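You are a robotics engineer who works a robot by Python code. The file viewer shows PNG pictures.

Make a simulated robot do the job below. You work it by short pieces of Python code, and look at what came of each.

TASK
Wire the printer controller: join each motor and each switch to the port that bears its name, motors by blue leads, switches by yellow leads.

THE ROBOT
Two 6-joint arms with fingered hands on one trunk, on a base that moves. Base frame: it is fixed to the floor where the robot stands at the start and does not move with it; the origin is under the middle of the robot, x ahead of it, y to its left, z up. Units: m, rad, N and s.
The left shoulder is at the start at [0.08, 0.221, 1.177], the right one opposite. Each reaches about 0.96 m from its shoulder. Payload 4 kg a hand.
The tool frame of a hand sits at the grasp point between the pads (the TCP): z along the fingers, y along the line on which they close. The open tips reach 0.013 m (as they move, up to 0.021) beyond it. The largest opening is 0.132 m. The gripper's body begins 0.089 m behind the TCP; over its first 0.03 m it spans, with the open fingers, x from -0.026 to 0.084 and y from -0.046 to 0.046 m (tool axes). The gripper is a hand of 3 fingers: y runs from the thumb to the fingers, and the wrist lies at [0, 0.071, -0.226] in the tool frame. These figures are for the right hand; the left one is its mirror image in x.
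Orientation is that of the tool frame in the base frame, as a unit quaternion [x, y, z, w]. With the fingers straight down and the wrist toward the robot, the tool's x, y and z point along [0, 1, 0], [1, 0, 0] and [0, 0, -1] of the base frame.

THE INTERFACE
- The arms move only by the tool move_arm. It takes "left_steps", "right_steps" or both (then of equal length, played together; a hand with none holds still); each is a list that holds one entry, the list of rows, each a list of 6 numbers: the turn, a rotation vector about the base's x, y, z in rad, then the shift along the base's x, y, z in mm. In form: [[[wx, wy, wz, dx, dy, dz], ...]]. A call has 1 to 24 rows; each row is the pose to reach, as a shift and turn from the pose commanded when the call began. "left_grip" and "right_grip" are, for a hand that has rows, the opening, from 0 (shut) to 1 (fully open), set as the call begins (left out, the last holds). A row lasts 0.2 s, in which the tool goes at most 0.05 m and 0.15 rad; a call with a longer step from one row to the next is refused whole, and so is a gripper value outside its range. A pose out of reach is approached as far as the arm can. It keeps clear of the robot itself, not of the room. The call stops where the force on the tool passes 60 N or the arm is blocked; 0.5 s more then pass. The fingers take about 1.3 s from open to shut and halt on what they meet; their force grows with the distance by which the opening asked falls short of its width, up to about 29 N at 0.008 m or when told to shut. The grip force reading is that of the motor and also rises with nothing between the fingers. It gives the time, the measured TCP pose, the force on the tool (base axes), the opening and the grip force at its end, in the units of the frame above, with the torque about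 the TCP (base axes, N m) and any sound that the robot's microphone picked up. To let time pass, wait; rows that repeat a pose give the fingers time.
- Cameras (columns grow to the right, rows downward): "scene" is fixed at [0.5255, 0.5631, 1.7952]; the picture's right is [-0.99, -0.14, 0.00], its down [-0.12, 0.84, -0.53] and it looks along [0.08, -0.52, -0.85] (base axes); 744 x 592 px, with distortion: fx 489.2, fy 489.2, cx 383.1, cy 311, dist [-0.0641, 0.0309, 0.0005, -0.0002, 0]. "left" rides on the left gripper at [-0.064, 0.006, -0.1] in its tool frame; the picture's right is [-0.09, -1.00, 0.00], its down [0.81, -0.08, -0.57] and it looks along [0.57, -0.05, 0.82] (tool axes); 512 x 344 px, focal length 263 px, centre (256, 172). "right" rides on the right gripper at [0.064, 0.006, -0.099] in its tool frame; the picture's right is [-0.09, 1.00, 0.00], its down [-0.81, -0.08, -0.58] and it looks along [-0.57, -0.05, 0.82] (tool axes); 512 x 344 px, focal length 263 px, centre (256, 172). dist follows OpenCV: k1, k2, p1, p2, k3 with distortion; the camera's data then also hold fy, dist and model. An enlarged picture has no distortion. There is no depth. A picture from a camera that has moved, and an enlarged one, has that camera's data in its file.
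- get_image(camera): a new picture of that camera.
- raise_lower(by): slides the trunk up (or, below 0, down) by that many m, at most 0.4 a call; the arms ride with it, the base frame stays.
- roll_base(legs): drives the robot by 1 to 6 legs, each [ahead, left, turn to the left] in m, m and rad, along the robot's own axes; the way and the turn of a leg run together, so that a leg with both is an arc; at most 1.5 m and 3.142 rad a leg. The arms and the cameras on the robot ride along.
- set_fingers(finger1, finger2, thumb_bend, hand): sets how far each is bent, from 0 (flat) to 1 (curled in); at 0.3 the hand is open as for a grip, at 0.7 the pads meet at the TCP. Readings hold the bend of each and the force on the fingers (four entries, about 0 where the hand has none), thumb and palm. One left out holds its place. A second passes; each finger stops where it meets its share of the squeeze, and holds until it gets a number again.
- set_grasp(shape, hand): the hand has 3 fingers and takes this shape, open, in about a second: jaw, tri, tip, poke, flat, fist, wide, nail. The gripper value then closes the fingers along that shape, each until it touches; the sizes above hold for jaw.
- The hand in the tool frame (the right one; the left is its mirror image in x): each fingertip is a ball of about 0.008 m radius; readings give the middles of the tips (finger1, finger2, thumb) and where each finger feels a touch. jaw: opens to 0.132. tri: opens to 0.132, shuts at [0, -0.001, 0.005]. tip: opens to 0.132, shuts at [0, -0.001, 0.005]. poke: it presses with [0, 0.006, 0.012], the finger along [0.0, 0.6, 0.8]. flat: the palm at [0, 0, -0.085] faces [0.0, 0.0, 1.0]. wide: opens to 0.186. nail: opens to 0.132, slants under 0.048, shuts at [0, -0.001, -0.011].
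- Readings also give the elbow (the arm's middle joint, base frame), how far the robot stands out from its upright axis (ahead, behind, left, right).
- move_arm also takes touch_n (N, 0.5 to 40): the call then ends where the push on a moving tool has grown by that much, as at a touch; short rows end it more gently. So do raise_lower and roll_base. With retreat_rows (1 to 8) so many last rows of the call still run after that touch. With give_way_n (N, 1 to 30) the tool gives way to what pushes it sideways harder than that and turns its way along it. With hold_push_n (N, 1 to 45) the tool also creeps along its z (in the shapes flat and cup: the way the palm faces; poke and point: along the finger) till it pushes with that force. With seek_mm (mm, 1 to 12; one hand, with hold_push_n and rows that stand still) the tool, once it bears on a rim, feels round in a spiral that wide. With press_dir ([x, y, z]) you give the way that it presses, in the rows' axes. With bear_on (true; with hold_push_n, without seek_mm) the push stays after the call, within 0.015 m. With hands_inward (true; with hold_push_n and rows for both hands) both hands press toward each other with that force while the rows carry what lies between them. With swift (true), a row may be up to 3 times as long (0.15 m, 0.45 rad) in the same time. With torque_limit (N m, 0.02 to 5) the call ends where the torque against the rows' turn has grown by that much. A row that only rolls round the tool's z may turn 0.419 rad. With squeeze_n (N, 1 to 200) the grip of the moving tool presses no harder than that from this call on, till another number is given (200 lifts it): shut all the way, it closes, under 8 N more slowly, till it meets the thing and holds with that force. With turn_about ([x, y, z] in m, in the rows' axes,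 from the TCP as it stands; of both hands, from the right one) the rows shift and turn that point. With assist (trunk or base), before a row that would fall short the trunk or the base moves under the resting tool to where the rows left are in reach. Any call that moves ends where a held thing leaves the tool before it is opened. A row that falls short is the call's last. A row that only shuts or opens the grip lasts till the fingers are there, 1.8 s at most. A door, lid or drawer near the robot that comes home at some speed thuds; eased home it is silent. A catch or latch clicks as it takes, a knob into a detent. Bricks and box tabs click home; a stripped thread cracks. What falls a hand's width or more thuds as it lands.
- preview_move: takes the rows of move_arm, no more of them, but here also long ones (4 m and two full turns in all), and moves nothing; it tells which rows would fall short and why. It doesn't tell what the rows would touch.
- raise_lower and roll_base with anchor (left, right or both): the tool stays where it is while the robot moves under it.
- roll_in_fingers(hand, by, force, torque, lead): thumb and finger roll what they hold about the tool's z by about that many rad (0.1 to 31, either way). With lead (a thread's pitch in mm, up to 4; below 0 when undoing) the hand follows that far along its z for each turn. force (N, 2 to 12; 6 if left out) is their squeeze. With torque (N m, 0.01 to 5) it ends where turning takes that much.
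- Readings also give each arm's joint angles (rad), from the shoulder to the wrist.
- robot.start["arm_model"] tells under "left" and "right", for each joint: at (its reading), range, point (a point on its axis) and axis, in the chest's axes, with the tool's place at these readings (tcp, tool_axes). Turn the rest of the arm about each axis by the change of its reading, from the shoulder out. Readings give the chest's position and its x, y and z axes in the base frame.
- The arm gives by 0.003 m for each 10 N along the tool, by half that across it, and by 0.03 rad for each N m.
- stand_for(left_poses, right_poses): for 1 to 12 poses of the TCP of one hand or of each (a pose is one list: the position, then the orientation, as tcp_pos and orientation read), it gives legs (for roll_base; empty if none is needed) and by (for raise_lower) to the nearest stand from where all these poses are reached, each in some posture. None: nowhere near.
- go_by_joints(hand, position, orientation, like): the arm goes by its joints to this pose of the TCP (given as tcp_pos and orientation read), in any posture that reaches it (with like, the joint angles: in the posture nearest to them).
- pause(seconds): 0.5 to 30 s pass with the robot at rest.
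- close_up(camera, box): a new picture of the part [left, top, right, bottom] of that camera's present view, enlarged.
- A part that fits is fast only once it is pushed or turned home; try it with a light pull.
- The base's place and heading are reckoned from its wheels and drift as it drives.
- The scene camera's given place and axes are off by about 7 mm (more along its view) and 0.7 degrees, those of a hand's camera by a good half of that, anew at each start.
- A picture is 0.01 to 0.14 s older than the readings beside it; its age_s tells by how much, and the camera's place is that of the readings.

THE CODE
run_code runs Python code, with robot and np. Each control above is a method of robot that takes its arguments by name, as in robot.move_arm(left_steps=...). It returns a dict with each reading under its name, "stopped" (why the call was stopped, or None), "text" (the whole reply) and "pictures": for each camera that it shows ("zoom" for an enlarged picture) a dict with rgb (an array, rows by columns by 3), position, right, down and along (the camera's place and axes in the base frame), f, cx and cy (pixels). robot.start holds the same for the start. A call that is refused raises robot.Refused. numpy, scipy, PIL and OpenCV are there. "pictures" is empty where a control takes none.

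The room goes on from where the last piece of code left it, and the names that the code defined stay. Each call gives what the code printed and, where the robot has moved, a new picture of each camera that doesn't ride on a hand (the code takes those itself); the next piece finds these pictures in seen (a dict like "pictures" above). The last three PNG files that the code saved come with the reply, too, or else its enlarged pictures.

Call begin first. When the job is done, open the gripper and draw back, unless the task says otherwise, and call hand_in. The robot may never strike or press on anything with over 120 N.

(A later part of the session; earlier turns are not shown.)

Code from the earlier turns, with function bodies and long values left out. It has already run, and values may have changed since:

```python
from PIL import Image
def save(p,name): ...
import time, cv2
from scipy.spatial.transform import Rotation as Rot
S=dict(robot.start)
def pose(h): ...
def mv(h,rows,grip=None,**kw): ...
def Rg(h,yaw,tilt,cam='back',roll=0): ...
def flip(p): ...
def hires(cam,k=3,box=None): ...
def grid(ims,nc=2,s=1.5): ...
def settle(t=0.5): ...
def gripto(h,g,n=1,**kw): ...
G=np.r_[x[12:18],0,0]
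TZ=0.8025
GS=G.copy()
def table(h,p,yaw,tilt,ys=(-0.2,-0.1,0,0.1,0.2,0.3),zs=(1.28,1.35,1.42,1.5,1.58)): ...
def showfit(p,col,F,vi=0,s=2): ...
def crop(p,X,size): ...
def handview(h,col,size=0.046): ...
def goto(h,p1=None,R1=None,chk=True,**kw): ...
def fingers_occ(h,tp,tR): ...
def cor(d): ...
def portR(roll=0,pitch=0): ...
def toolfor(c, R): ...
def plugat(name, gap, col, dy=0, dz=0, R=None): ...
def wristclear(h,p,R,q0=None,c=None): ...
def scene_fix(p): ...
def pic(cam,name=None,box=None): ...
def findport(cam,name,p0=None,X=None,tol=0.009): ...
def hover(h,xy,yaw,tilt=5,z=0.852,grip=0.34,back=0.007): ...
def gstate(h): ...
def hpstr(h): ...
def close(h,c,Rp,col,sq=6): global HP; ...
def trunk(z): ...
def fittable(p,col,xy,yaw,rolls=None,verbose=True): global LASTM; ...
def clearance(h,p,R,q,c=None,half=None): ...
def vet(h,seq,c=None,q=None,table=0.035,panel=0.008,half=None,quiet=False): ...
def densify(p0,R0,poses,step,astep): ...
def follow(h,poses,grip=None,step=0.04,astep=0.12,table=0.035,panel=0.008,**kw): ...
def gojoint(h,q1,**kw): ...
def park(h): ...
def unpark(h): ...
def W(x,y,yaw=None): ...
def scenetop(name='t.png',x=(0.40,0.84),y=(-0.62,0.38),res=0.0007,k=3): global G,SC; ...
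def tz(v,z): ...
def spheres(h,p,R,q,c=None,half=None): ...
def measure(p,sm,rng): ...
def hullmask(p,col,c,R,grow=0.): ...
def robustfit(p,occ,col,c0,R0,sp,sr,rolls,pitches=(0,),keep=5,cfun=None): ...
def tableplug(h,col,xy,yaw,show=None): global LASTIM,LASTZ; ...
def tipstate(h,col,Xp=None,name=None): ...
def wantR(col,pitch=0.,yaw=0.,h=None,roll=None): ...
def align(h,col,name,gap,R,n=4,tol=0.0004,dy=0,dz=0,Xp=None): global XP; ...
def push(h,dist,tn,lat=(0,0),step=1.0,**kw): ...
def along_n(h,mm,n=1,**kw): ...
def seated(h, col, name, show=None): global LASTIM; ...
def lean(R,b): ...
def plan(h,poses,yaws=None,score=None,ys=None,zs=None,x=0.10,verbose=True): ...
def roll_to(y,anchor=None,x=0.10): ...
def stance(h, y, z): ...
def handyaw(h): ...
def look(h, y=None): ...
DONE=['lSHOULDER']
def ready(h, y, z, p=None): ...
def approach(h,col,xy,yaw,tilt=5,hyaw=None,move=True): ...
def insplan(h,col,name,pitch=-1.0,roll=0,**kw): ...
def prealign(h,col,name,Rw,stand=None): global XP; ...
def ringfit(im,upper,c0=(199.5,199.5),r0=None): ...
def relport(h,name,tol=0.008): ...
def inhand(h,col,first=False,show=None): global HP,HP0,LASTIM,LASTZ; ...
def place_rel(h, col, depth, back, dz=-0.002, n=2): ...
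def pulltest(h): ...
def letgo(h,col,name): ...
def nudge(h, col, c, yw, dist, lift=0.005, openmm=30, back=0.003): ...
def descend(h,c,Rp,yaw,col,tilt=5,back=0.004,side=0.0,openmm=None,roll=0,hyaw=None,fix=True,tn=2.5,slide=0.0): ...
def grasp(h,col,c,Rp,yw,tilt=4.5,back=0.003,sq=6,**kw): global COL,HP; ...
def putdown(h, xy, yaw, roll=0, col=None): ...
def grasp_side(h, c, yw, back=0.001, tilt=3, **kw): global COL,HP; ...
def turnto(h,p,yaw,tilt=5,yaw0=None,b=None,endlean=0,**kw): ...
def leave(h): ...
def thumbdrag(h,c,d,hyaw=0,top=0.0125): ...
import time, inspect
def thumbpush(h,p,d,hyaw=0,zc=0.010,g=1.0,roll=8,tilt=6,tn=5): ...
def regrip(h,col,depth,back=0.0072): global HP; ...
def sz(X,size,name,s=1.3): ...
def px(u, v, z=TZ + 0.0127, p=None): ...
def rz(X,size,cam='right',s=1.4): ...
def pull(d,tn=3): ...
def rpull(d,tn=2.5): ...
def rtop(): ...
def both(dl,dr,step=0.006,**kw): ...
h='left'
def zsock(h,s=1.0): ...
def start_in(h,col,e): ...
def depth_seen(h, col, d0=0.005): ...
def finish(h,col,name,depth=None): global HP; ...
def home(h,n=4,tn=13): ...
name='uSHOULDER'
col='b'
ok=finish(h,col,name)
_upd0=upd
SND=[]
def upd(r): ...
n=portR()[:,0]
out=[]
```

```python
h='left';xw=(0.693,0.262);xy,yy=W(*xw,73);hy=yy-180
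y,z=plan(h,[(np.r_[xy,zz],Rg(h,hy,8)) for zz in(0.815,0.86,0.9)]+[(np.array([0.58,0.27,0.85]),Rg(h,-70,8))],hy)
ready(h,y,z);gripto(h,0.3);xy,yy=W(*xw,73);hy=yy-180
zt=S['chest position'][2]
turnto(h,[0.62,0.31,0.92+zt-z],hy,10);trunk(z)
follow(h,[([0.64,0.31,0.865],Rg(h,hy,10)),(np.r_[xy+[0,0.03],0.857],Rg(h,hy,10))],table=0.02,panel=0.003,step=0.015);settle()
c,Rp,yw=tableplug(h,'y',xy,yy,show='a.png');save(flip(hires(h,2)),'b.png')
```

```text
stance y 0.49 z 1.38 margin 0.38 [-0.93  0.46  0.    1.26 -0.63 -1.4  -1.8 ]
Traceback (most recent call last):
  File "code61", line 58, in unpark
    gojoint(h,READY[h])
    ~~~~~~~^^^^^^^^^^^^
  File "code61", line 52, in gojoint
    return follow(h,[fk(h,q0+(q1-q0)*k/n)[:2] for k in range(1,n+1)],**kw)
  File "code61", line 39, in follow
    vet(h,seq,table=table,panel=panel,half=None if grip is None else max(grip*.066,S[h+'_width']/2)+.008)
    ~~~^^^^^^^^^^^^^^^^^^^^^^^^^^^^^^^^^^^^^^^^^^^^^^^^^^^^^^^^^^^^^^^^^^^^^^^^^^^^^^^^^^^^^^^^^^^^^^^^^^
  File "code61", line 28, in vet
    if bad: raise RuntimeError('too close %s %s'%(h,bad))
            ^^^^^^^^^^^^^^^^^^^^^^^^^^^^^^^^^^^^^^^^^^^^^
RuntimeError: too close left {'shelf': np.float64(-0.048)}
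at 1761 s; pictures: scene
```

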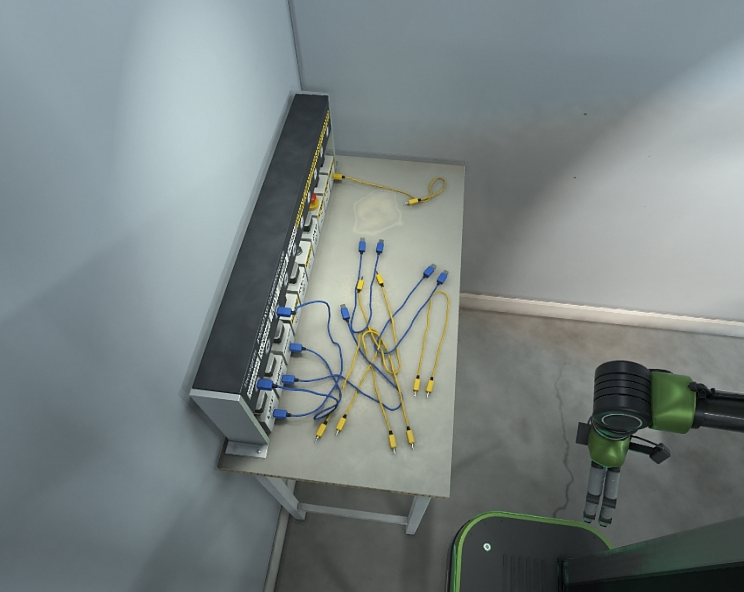

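```python
scenetop('t.png',x=(0.40,0.84),y=(-0.58,0.38),res=0.0006,k=3)
print(S['robot x, y, heading'],G,GS)
```

```text
[0.0965, 0.4943, -0.004] [ 0.8004 -0.156   0.0176  0.078   0.9786  0.8265  0.      0.    ] [ 0.8031 -0.1456  0.0193  0.078   0.9786  0.8265  0.      0.    ]
at 1761 s; pictures: t.png
```

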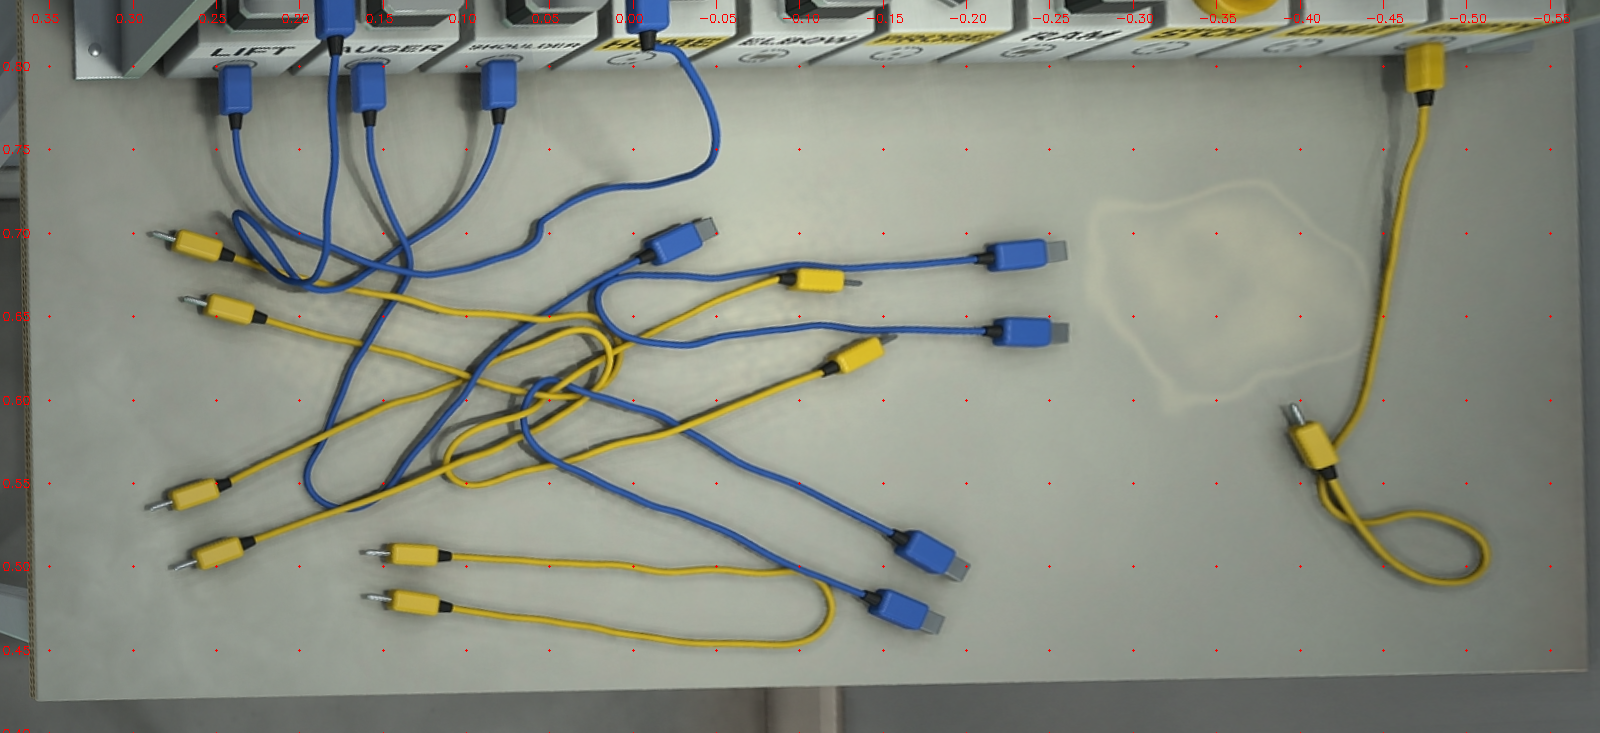

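```python
h='left'
xy,yw=W(0.693,0.262,73)
table(h,np.r_[xy,0.815],yw-180,9,ys=(0.1,0.15,0.2,0.25,0.3,0.35))
table(h,np.r_[xy,0.90],yw-180,9,ys=(0.1,0.15,0.2,0.25,0.3,0.35))
table(h,np.r_[0.5,0.1,0.90],yw-180,9,ys=(0.1,0.15,0.2,0.25,0.3,0.35))
for yy in (-107,-60,-30,0): table(h,np.r_[0.46,-0.03,0.815],yy,5,ys=(-0.1,0,0.1,0.15,0.2,0.25,0.3,0.35))
```

```text
left [0.691 0.252 0.815] -107.0958218851366 9   y: (0.1, 0.15, 0.2, 0.25, 0.3, 0.35)
1.28    -     -     -     -   0.06  0.14
1.35    -     -     -     -   0.05  0.15
1.42    -     -     -     -   0.04  0.16
1.5    -     -     -     -   0.02  0.18
1.58    -     -     -     -     -     - 
left [0.691 0.252 0.9  ] -107.0958218851366 9   y: (0.1, 0.15, 0.2, 0.25, 0.3, 0.35)
1.28    -     -     -     -   0.07  0.14
1.35    -     -     -     -   0.06  0.14
1.42    -     -     -     -   0.05  0.15
1.5    -     -     -     -   0.04  0.16
1.58    -     -     -     -   0.02  0.18
left [0.5 0.1 0.9] -107.0958218851366 9   y: (0.1, 0.15, 0.2, 0.25, 0.3, 0.35)
1.28  0.16  0.25  0.32  0.39  0.42  0.46
1.35  0.17  0.27  0.36  0.44  0.51  0.58
1.42  0.18  0.30  0.41  0.49  0.57  0.65
1.5  0.19  0.34  0.46  0.57  0.66  0.74
1.58  0.21  0.40  0.54  0.63  0.62  0.59
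left [ 0.46  -0.03   0.815] -107 5   y: (-0.1, 0, 0.1, 0.15, 0.2, 0.25, 0.3, 0.35)
1.28  0.05  0.31  0.48  0.55  0.57  0.61  0.66  0.67
1.35  0.06  0.37  0.55  0.62  0.69  0.74  0.71  0.60
1.42  0.08  0.43  0.63  0.71  0.79  0.74  0.63  0.21
1.5  0.09  0.51  0.71  0.72  0.70  0.52    -     - 
1.58  0.13  0.41  0.47  0.47  0.18    -     -     - 
left [ 0.46  -0.03   0.815] -60 5   y: (-0.1, 0, 0.1, 0.15, 0.2, 0.25, 0.3, 0.35)
1.28  0.26  0.20  0.14  0.14  0.16  0.19  0.25  0.36
1.35  0.43  0.36  0.29  0.29  0.30  0.34  0.41    - 
1.42  0.62  0.52  0.45  0.44  0.46  0.51  0.14    - 
1.5  0.86  0.70  0.63  0.64  0.50    -     -     - 
1.58  0.82  0.87  0.52  0.15    -     -     -     - 
left [ 0.46  -0.03   0.815] -30 5   y: (-0.1, 0, 0.1, 0.15, 0.2, 0.25, 0.3, 0.35)
1.28    -     -     -     -     -     -   0.02    - 
1.35  0.15  0.02    -     -   0.02  0.08  0.16    - 
1.42  0.31  0.18  0.13  0.15  0.19  0.28    -     - 
1.5  0.48  0.36  0.34  0.38  0.05    -     -     - 
1.58  0.67  0.58  0.22    -     -     -     -     - 
left [ 0.46  -0.03   0.815] 0 5   y: (-0.1, 0, 0.1, 0.15, 0.2, 0.25, 0.3, 0.35)
1.28    -     -     -     -     -     -     -     - 
1.35    -     -     -     -     -     -     -     - 
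1.42    -     -     -     -   0.04    -     -     - 
1.5  0.18  0.11  0.15  0.26    -     -     -     - 
1.58  0.39  0.37    -     -     -     -     -     - 
at 1761 s; pictures: none, as the robot has not moved
```

```python
roll_to(0.25);unpark('left')
follow(h,[([0.58,0.30,1.05],Rg(h,0,22))],grip=0.36);look(h)
turnto(h,[0.56,0.25,1.03],-70,10)
stance(h,0.38,1.46)
xy,yw=W(0.693,0.262,73)
turnto(h,[0.60,0.26,0.97],yw-180,9)
print(pose(h)[0],S['left_joint angles'])
a=sz([0.68,0.22,0.85],0.35,'a.png')
```

```text
loc 0 ports; d [0. 0. 0. 0. 0. 0. 0.] med res mm nan
[0.6007 0.2599 0.9684] [-0.661, 0.248, 0.0, 1.684, -0.124, -1.232, -2.724]
at 1785 s; pictures: scene, a.png
```

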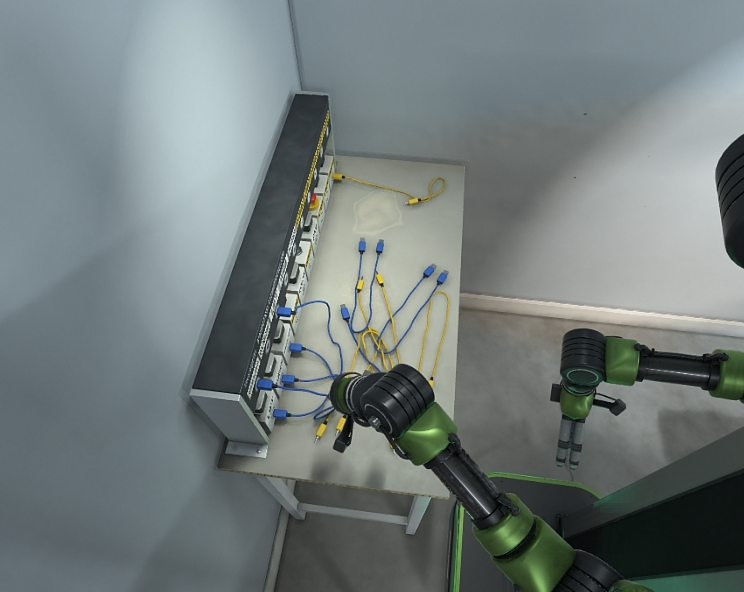

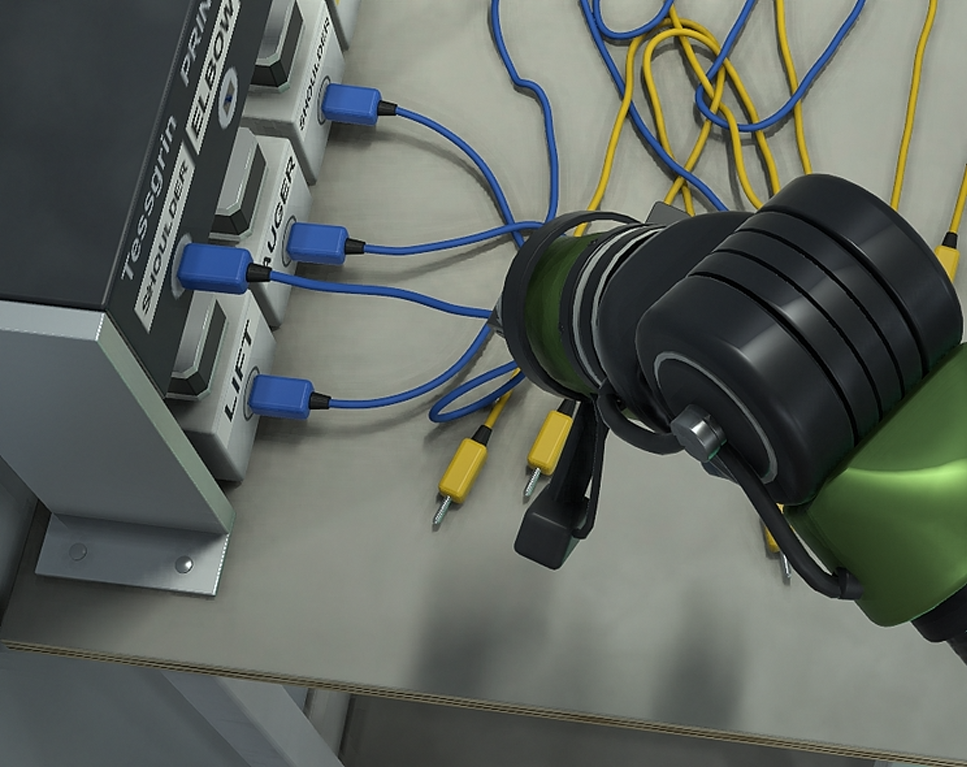

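```python
R=Rg(h,yw-180,9)
follow(h,[([0.62,0.29,0.90],R),([0.685,0.285,0.87],R)],table=0.02,step=0.02);settle()
p0=flip(pic(h));Image.fromarray(cv2.resize(p0['rgb'],None,fx=2,fy=2)).save('a.png')
c,Rp,ywp=tableplug(h,'y',xy,yw,show='b.png')
```

```text
table fit q 0.82 out 0.000 [0.6986 0.2532 0.8088] yaw,pitch(down),roll [72.8 -0.5  2. ]
at 1788 s; pictures: scene, a.png, b.png
```

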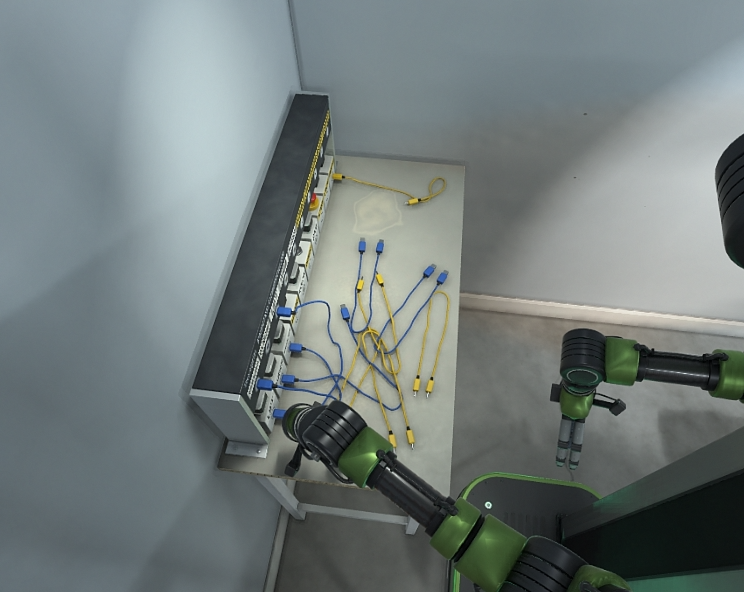

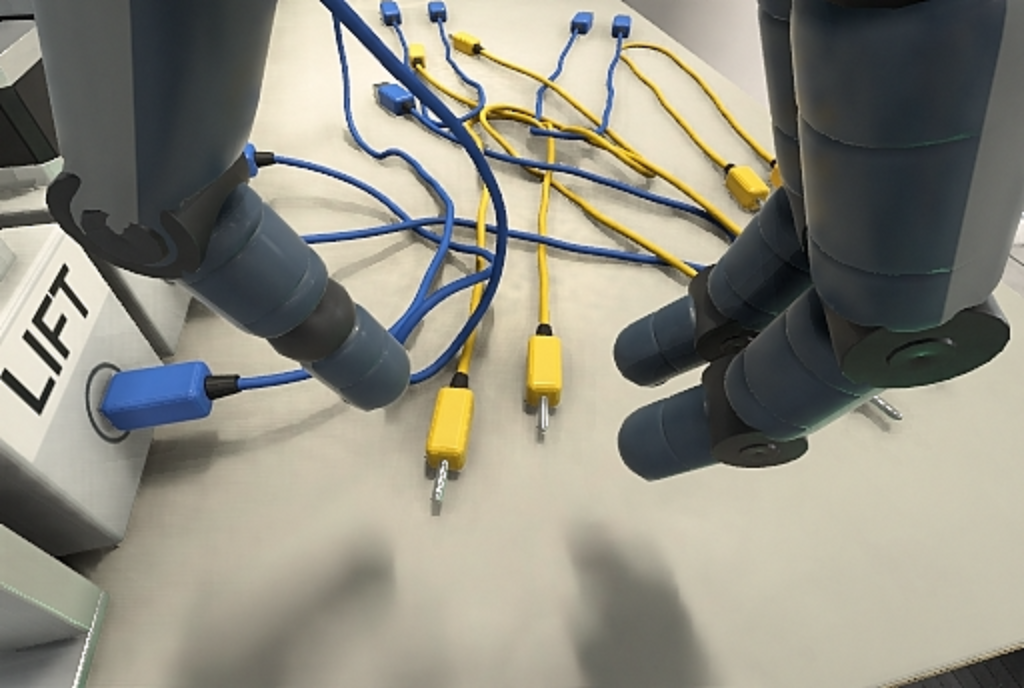

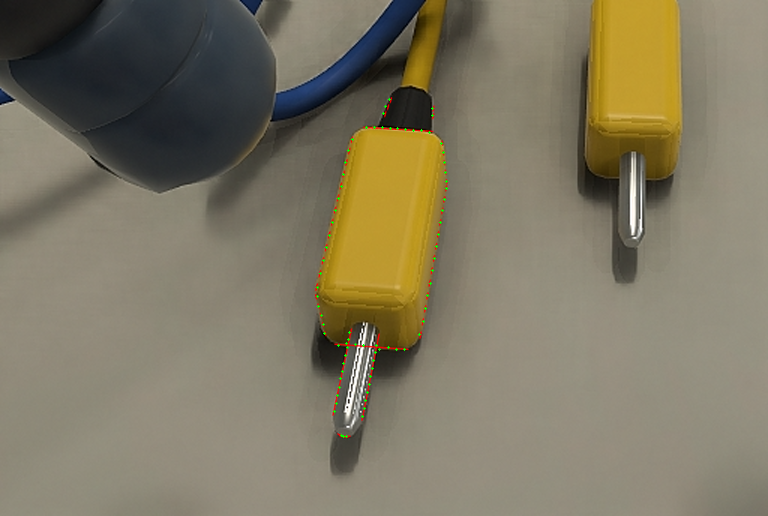

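```python
COL='y'
gripto(h,23/132)
descend(h,c,Rp,ywp,'y',tilt=7,back=-0.001,side=-0.0015,hyaw=ywp-180)
a=flip(pic(h))['rgb']
gripto(h,0.0,squeeze_n=6);settle();gstate(h)
mv(h,[[0,0,0,0,0,3*k] for k in range(1,4)]);settle()
b=flip(pic(h))['rgb'];Image.fromarray(grid([a,b],2,1.6)).save('a.png')
```

```text
down: err [0.5 0.6] z-TZ 14.1 F [-0.01, 0.2, 0.35] [0.2, 0.1, 0.1, 0.1, 0.0, 0.1] touched
t 1800.9 w 0.0078 ff [3.2, 3.5, 0.0, 0.1, 6.4, 0.0] tips [[-0.0118, 0.0131, 0.0045], [0.0128, 0.0119, 0.0054], [0.0002, -0.0124, 0.0045]] touch [[-0.0117, 0.0065, 0.0061], [0.0108, 0.0065, 0.0061], [0.0, -0.0069, 0.0042]]
at 1802 s; pictures: scene, a.png
```

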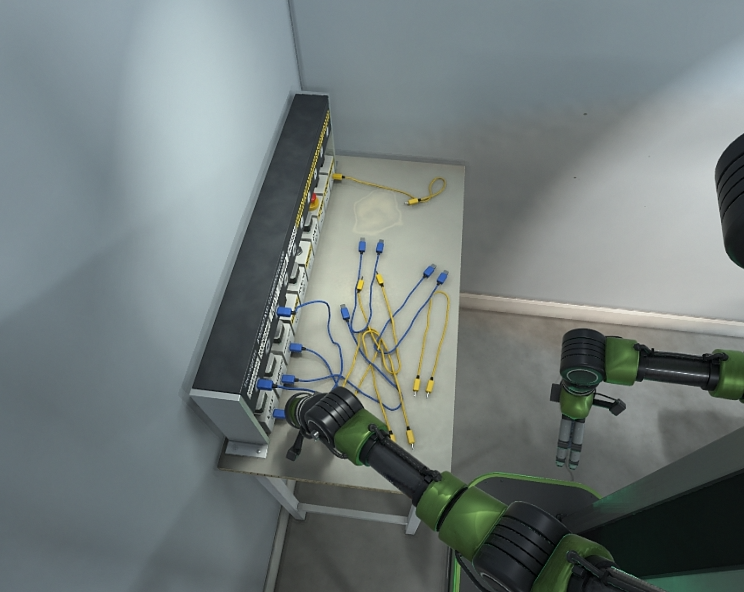

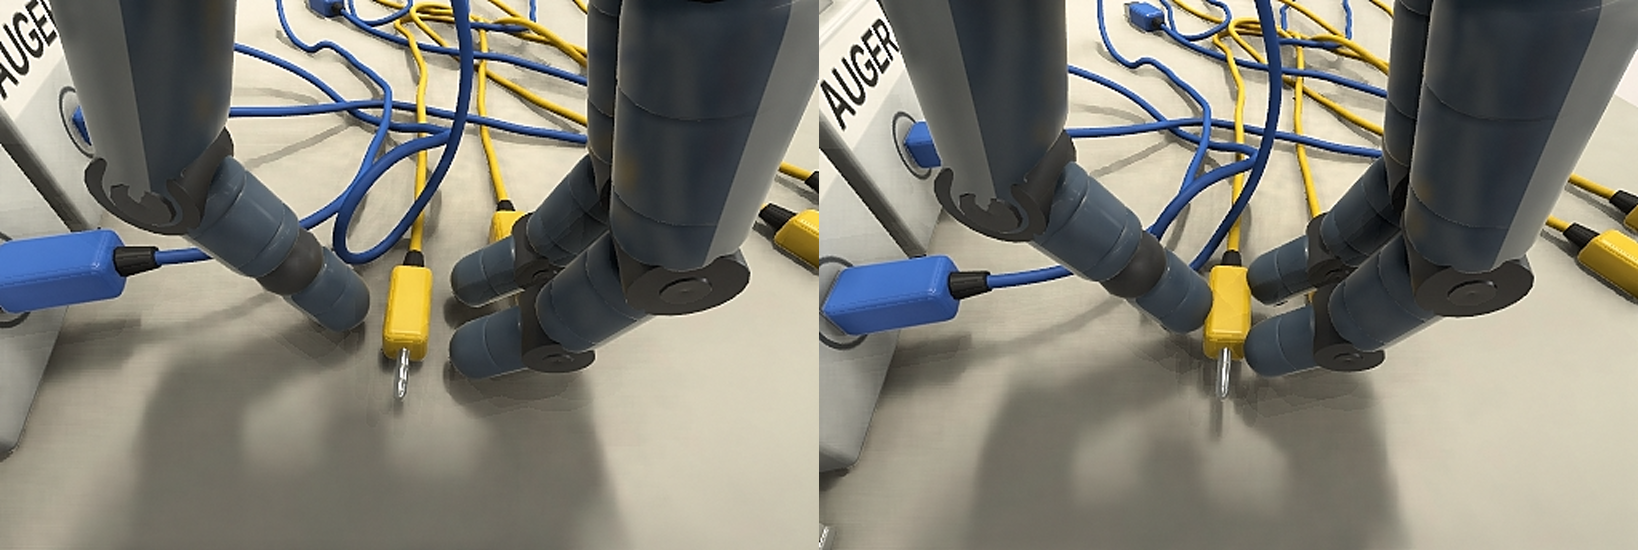

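```python
tp,tR=pose(h)
def Rz(a): return Rot.from_euler('z',a,degrees=True).as_matrix()
follow(h,[([tp[0]-0.003,tp[1],TZ+0.036],tR),([0.65,0.252,TZ+0.038],Rz(10)@tR),([0.59,0.24,TZ+0.042],Rz(25)@tR)],table=0.015,step=0.012,touch_n=4);settle()
gstate(h);print(S['left_mean force'])
a=flip(pic(h))['rgb'];Image.fromarray(cv2.resize(a,None,fx=2,fy=2)).save('a.png');sz([0.64,0.12,0.82],0.3,'b.png');
```

```text
t 1808.3 w 0.0079 ff [3.0, 3.5, 0.0, 0.0, 6.6, 0.1] tips [[-0.0118, 0.0131, 0.0045], [0.0128, 0.0119, 0.0054], [0.0002, -0.0124, 0.0045]] touch [[-0.0122, 0.007, 0.0048], [0.0113, 0.0056, 0.0059], [-0.0001, -0.0077, 0.0039]]
[0.02, 0.34, 0.31]
at 1808 s; pictures: scene, a.png, b.png
```

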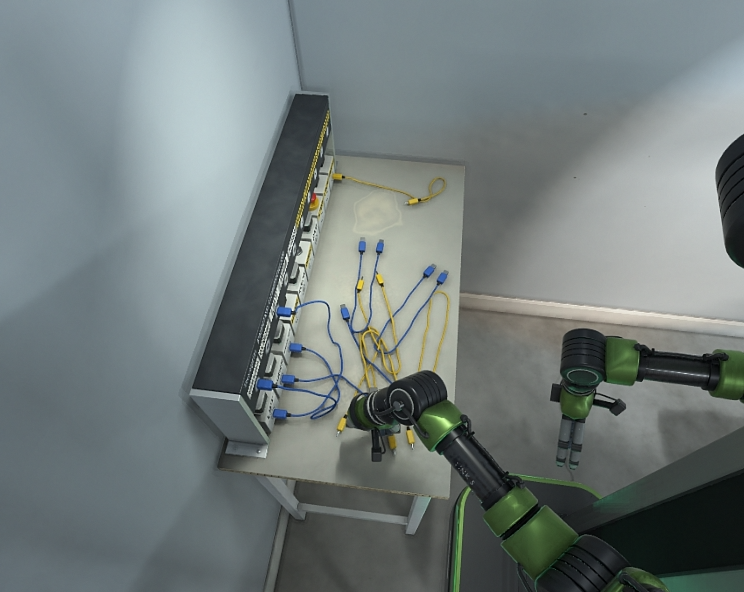

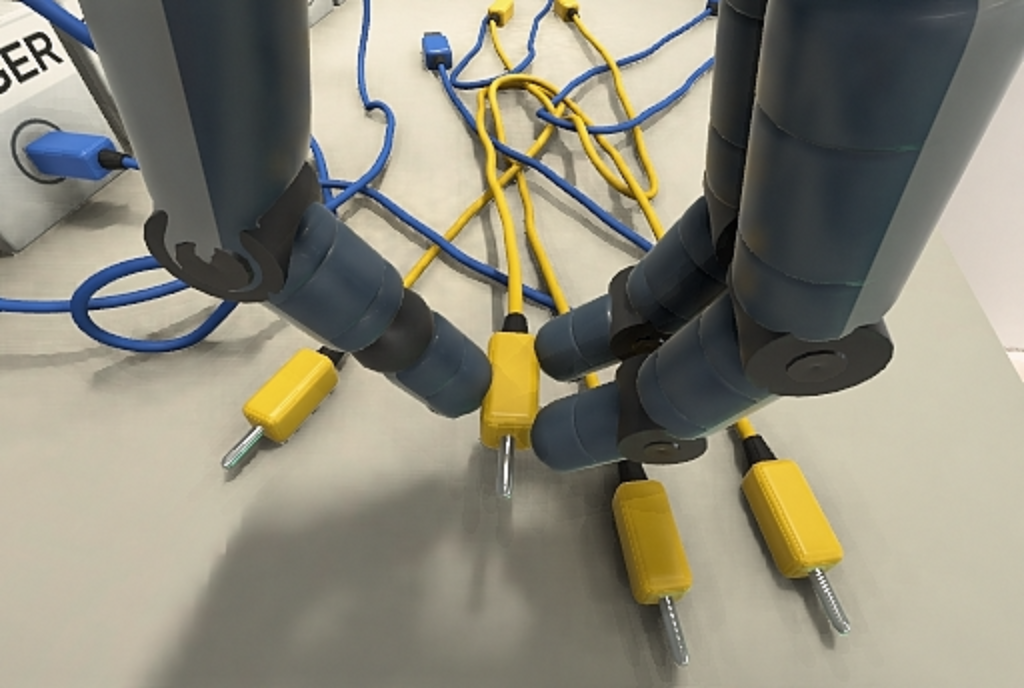

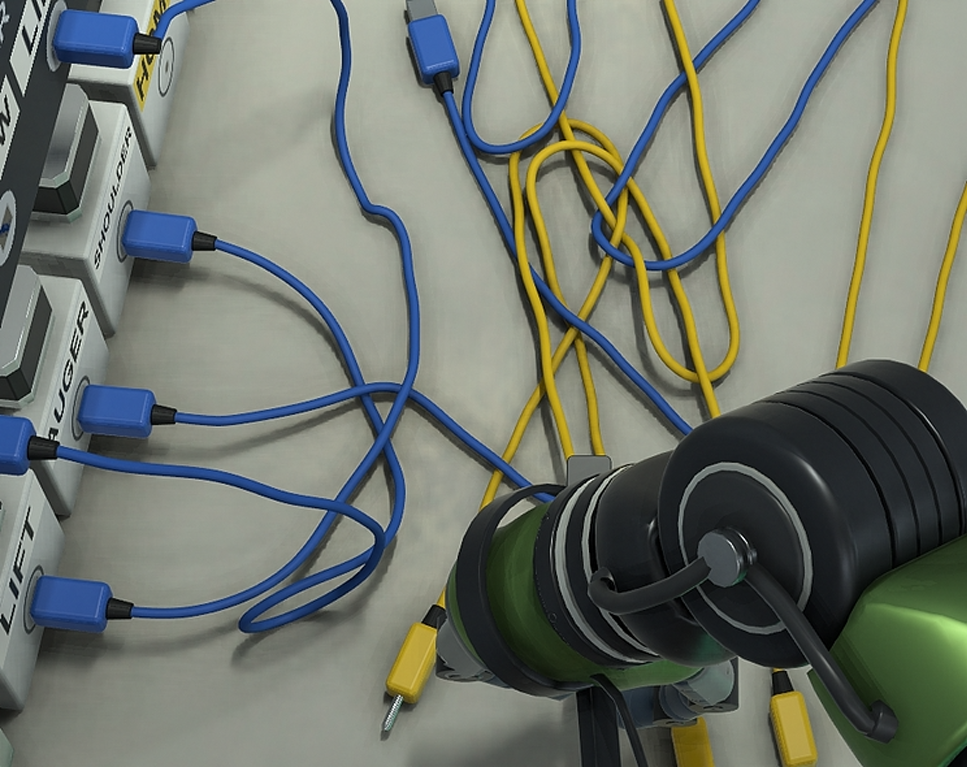

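```python
for yy in (95,110,125): table(h,np.r_[0.475,0.195,0.815],yy,5,ys=(-0.2,-0.1,0,0.1,0.2,0.3,0.4))
follow(h,[([0.55,0.205,TZ+0.085],Rg(h,-68,7)),([0.49,0.13,TZ+0.105],Rg(h,-50,7))],table=0.015,step=0.015,touch_n=4);settle()
gstate(h);print(S['left_mean force'],S['left_joint angles'])
a=flip(pic(h))['rgb'];Image.fromarray(cv2.resize(a,None,fx=2,fy=2)).save('a.png');sz([0.60,0.10,0.82],0.3,'b.png');
```

```text
left [0.475 0.195 0.815] 95 5   y: (-0.2, -0.1, 0, 0.1, 0.2, 0.3, 0.4)
1.28    -     -     -     -     -     -     - 
1.35    -     -     -     -     -     -     - 
1.42    -     -     -     -     -     -   0.14
1.5    -     -     -     -   0.03  0.18    - 
1.58  0.23  0.16  0.15  0.20  0.33    -     - 
left [0.475 0.195 0.815] 110 5   y: (-0.2, -0.1, 0, 0.1, 0.2, 0.3, 0.4)
1.28    -     -     -     -     -     -     - 
1.35    -     -     -     -     -     -   0.05
1.42    -     -     -     -     -   0.05  0.23
1.5    -     -     -     -   0.11  0.27    - 
1.58  0.20  0.15  0.17  0.25  0.39    -     - 
left [0.475 0.195 0.815] 125 5   y: (-0.2, -0.1, 0, 0.1, 0.2, 0.3, 0.4)
1.28    -     -     -     -     -     -   0.04
1.35    -     -     -     -     -   0.02  0.18
1.42    -     -     -     -   0.02  0.17  0.35
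1.5    -     -     -   0.08  0.22  0.38  0.21
1.58  0.20  0.17  0.22  0.32  0.47  0.02    - 
t 1816.0 w 0.0079 ff [3.1, 3.5, 0.0, 0.0, 6.5, 0.0] tips [[-0.0118, 0.0131, 0.0045], [0.0128, 0.0119, 0.0054], [0.0002, -0.0124, 0.0045]] touch [[-0.0116, 0.0074, 0.0056], [0.0106, 0.0057, 0.0062], [-0.0004, -0.007, 0.0043]]
[-0.15, -0.08, -0.58] [-1.124, 0.471, 0.0, 1.175, -0.716, -1.696, -1.342]
at 1816 s; pictures: scene, a.png, b.png
```

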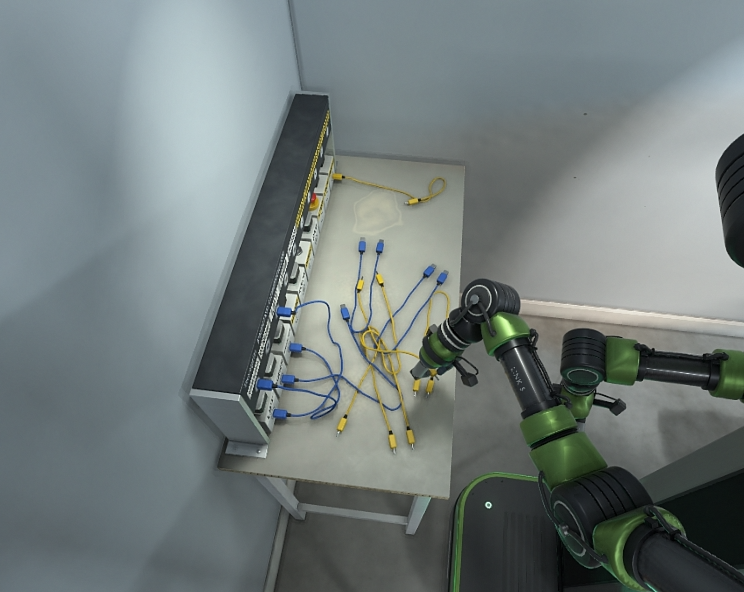

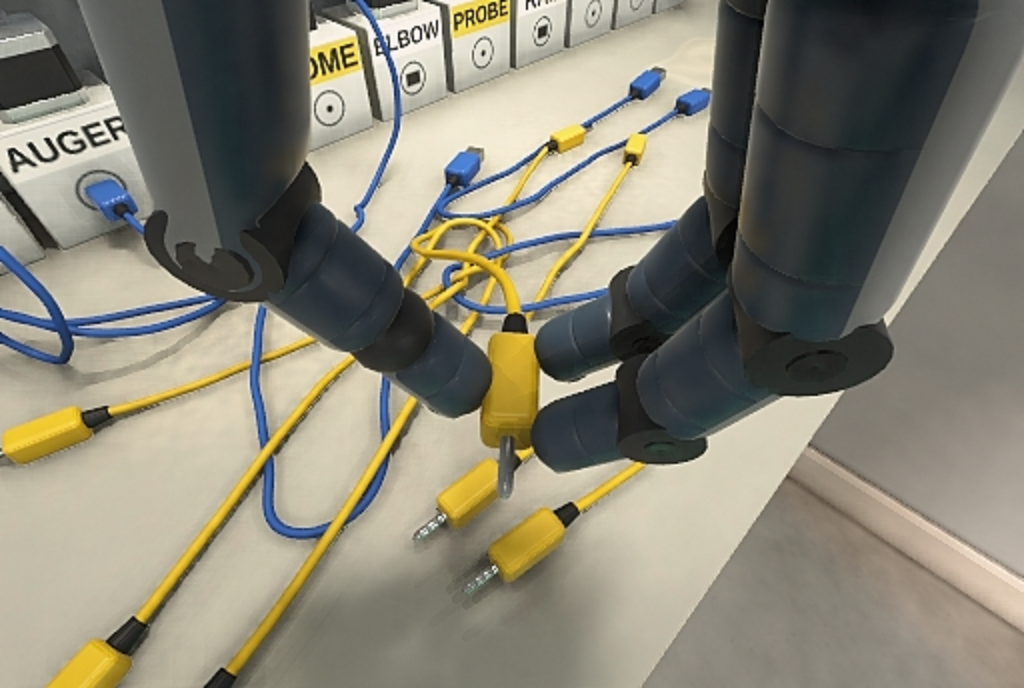

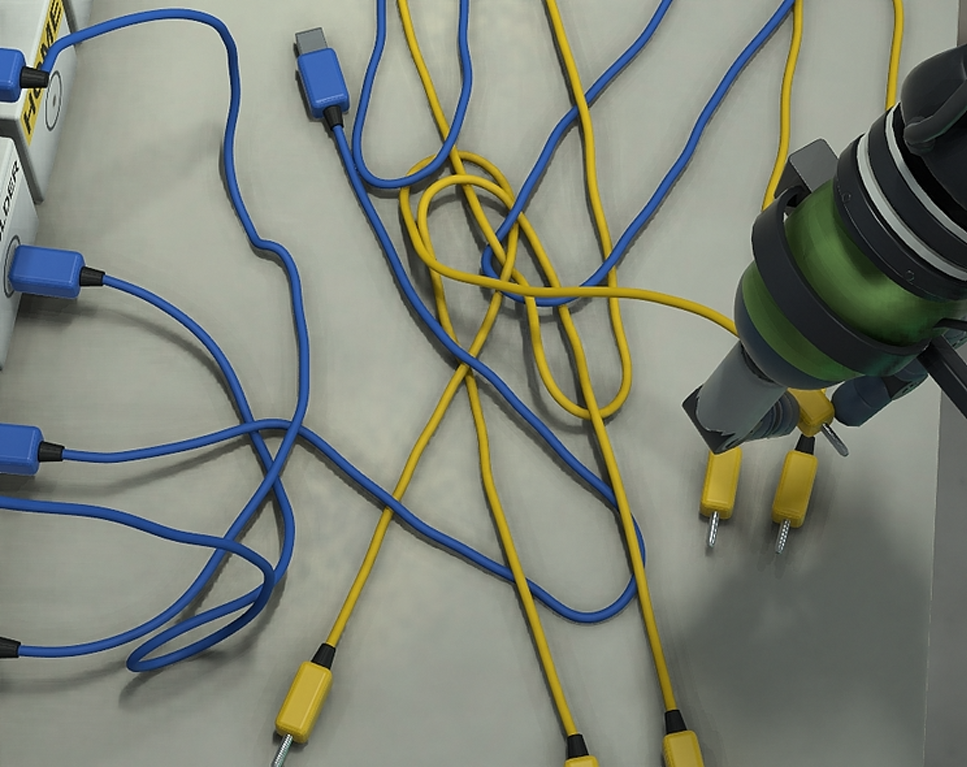

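```python
p0=flip(pic(h))
print('YE rear pin tip',px(414/2,540/2,TZ+.0065),'YE front pin tip',px(464/2,592/2,TZ+.0065),'D2 leg',px(240/2,665/2,TZ+.004))
def lay(h,xy,hy,tilt=7,z0=None):
    R=Rg(h,hy,tilt)
    follow(h,[(np.r_[xy,TZ+0.05],R)],table=0.015,step=0.015,touch_n=4)
    follow(h,[(np.r_[xy,TZ+0.023],R)],table=0.002,step=0.008,touch_n=4);settle()
    r=mv(h,[[0,0,0,0,0,-1.*k] for k in range(1,15)],touch_n=2.5);mv(h,[[0,0,0,0,0,0.7]]);settle()
    print('z-TZ',pose(h)[0][2]-TZ,S[h+'_mean force'])
follow(h,[([0.475,0.165,TZ+0.06],Rg(h,-55,7))],table=0.015,step=0.015,touch_n=4);settle()
a=flip(pic(h))['rgb'];Image.fromarray(cv2.resize(a,None,fx=2,fy=2)).save('a.png');sz([0.60,0.10,0.82],0.3,'b.png');
```

```text
YE rear pin tip [ 0.6476 -0.1302  0.809 ] YE front pin tip [ 0.7336 -0.1705  0.809 ] D2 leg [ 0.692  -0.495   0.8065]
at 1819 s; pictures: scene, a.png, b.png
```

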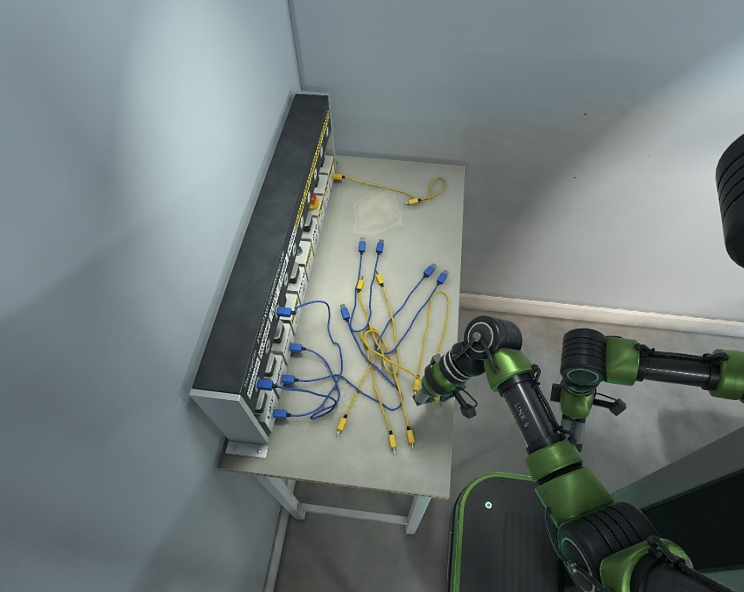

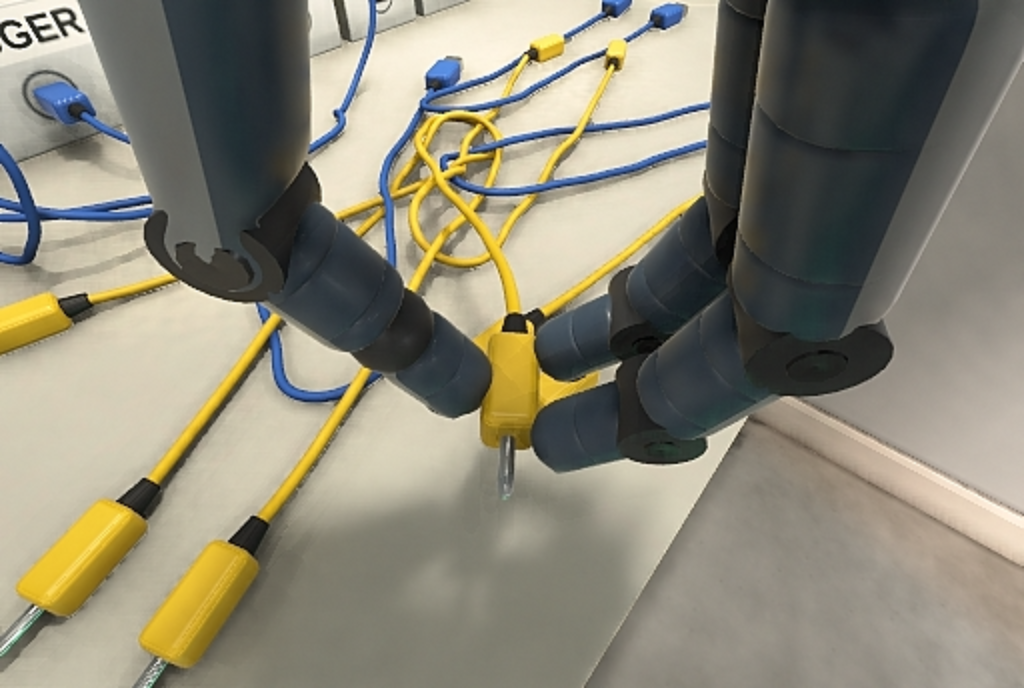

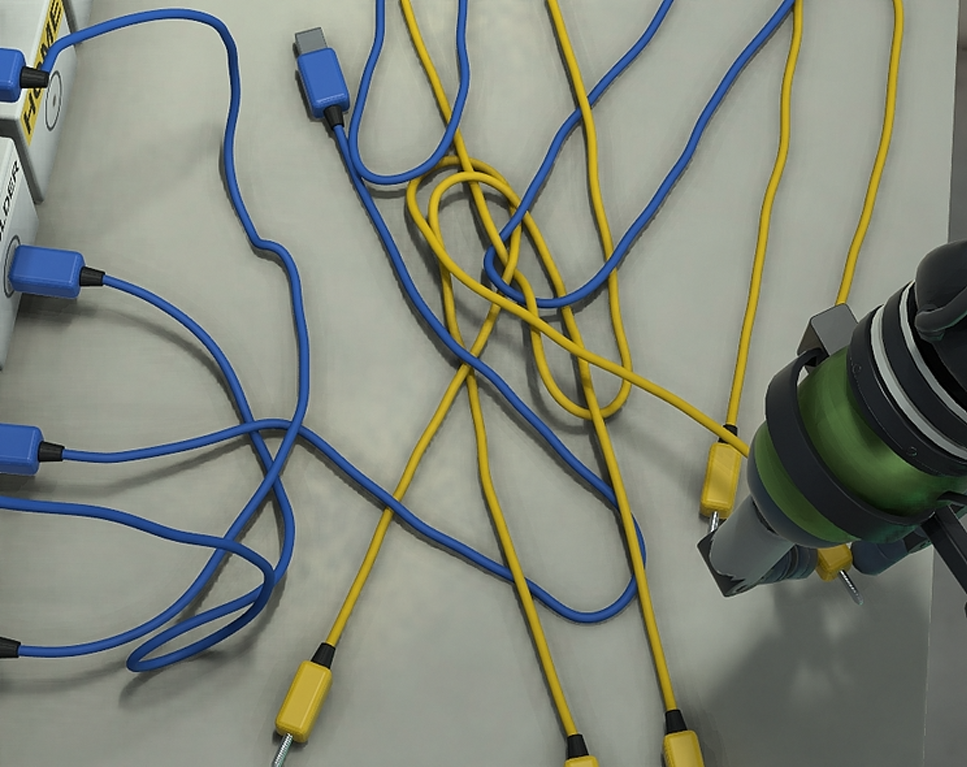

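```python
p0=pic(h)
print('D2 boot',px(245/2,535/2,TZ+.0065),'D2 leg',px(330/2,425/2,TZ+.004),'edge',px(670/2,545/2,TZ))
lay(h,[0.484,0.193],-60)
gripto(h,19/132);settle();gripto(h,28/132)
tp,tR=pose(h);goto(h,np.r_[tp[:2],0.86],tR,step=0.008,quiet=True);gripto(h,0.36);settle()
a=flip(pic(h))['rgb'];Image.fromarray(cv2.resize(a,None,fx=2,fy=2)).save('a.png')
```

```text
D2 boot [0.52   0.2215 0.809 ] D2 leg [0.5331 0.1834 0.8065] edge [0.428  0.1438 0.8025]
z-TZ 0.015600000000000058 [-0.14, 0.06, -0.24]
at 1834 s; pictures: scene, a.png
```

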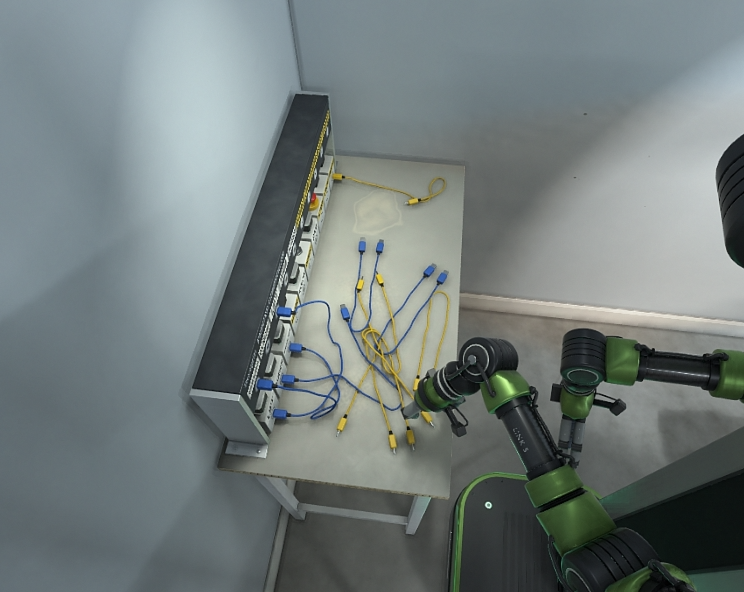

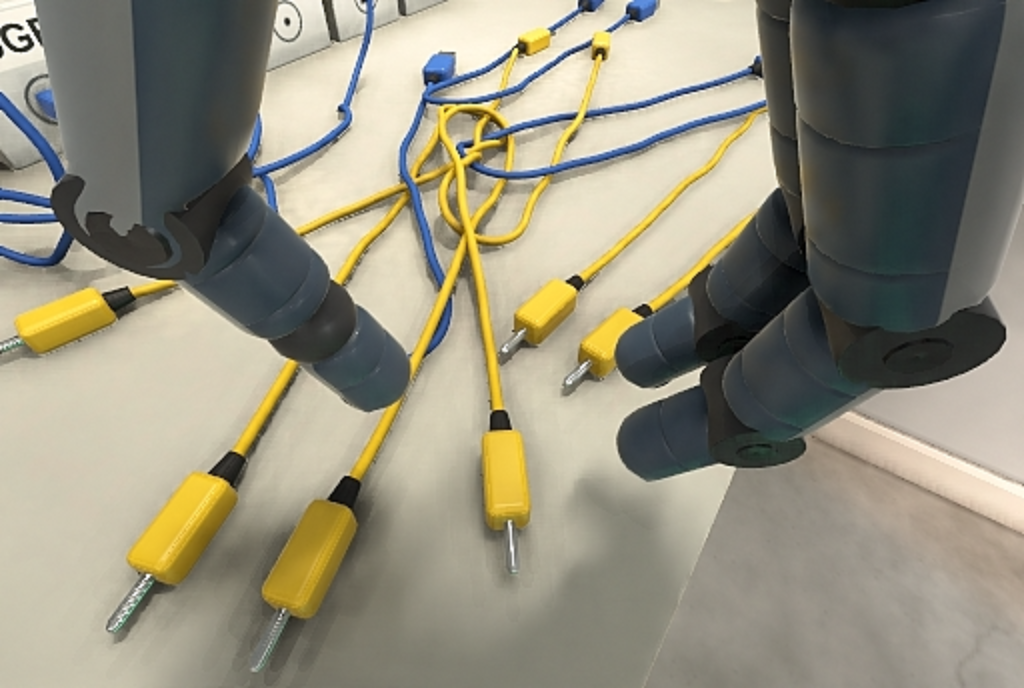

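```python
xy,yw=W(0.700,-0.025,-58)
ps=[(np.r_[xy,z],Rg(h,yw,5)) for z in(0.815,0.90)]+[(np.r_[0.60,0.10,1.02],Rg(h,-30,15))]
y,z=plan(h,ps,yw,ys=np.arange(0.05,0.41,0.05))
follow(h,[([0.56,0.13,0.93],Rg(h,-58,10))])
stance(h,y,z)
follow(h,[([0.62,0.0,0.92],Rg(h,-58,8))]);look(h)
xy,yw=W(0.693,-0.025,-58)
follow(h,[(np.r_[xy-[0.015,0],0.865],Rg(h,yw,5))],table=0.02);settle()
c,Rp,ywp=tableplug(h,'b',xy,yw,show='b.png')
a=flip(pic(h))['rgb'];Image.fromarray(cv2.resize(a,None,fx=2,fy=2)).save('a.png')
```

```text
stance y 0.05 z 1.46 margin 0.21 [-0.54  0.12  0.    2.   -0.72 -1.8  -1.75]
loc 2 ports; d [ 0.0088  0.0048  0.0061  0.      0.0001 -0.      0.0001] med res mm 0.002
table fit q 0.79 out 0.000 [ 0.6984 -0.0328  0.8087] yaw,pitch(down),roll [-63.6   2.1   0.8]
at 1847 s; pictures: scene, b.png, a.png
```

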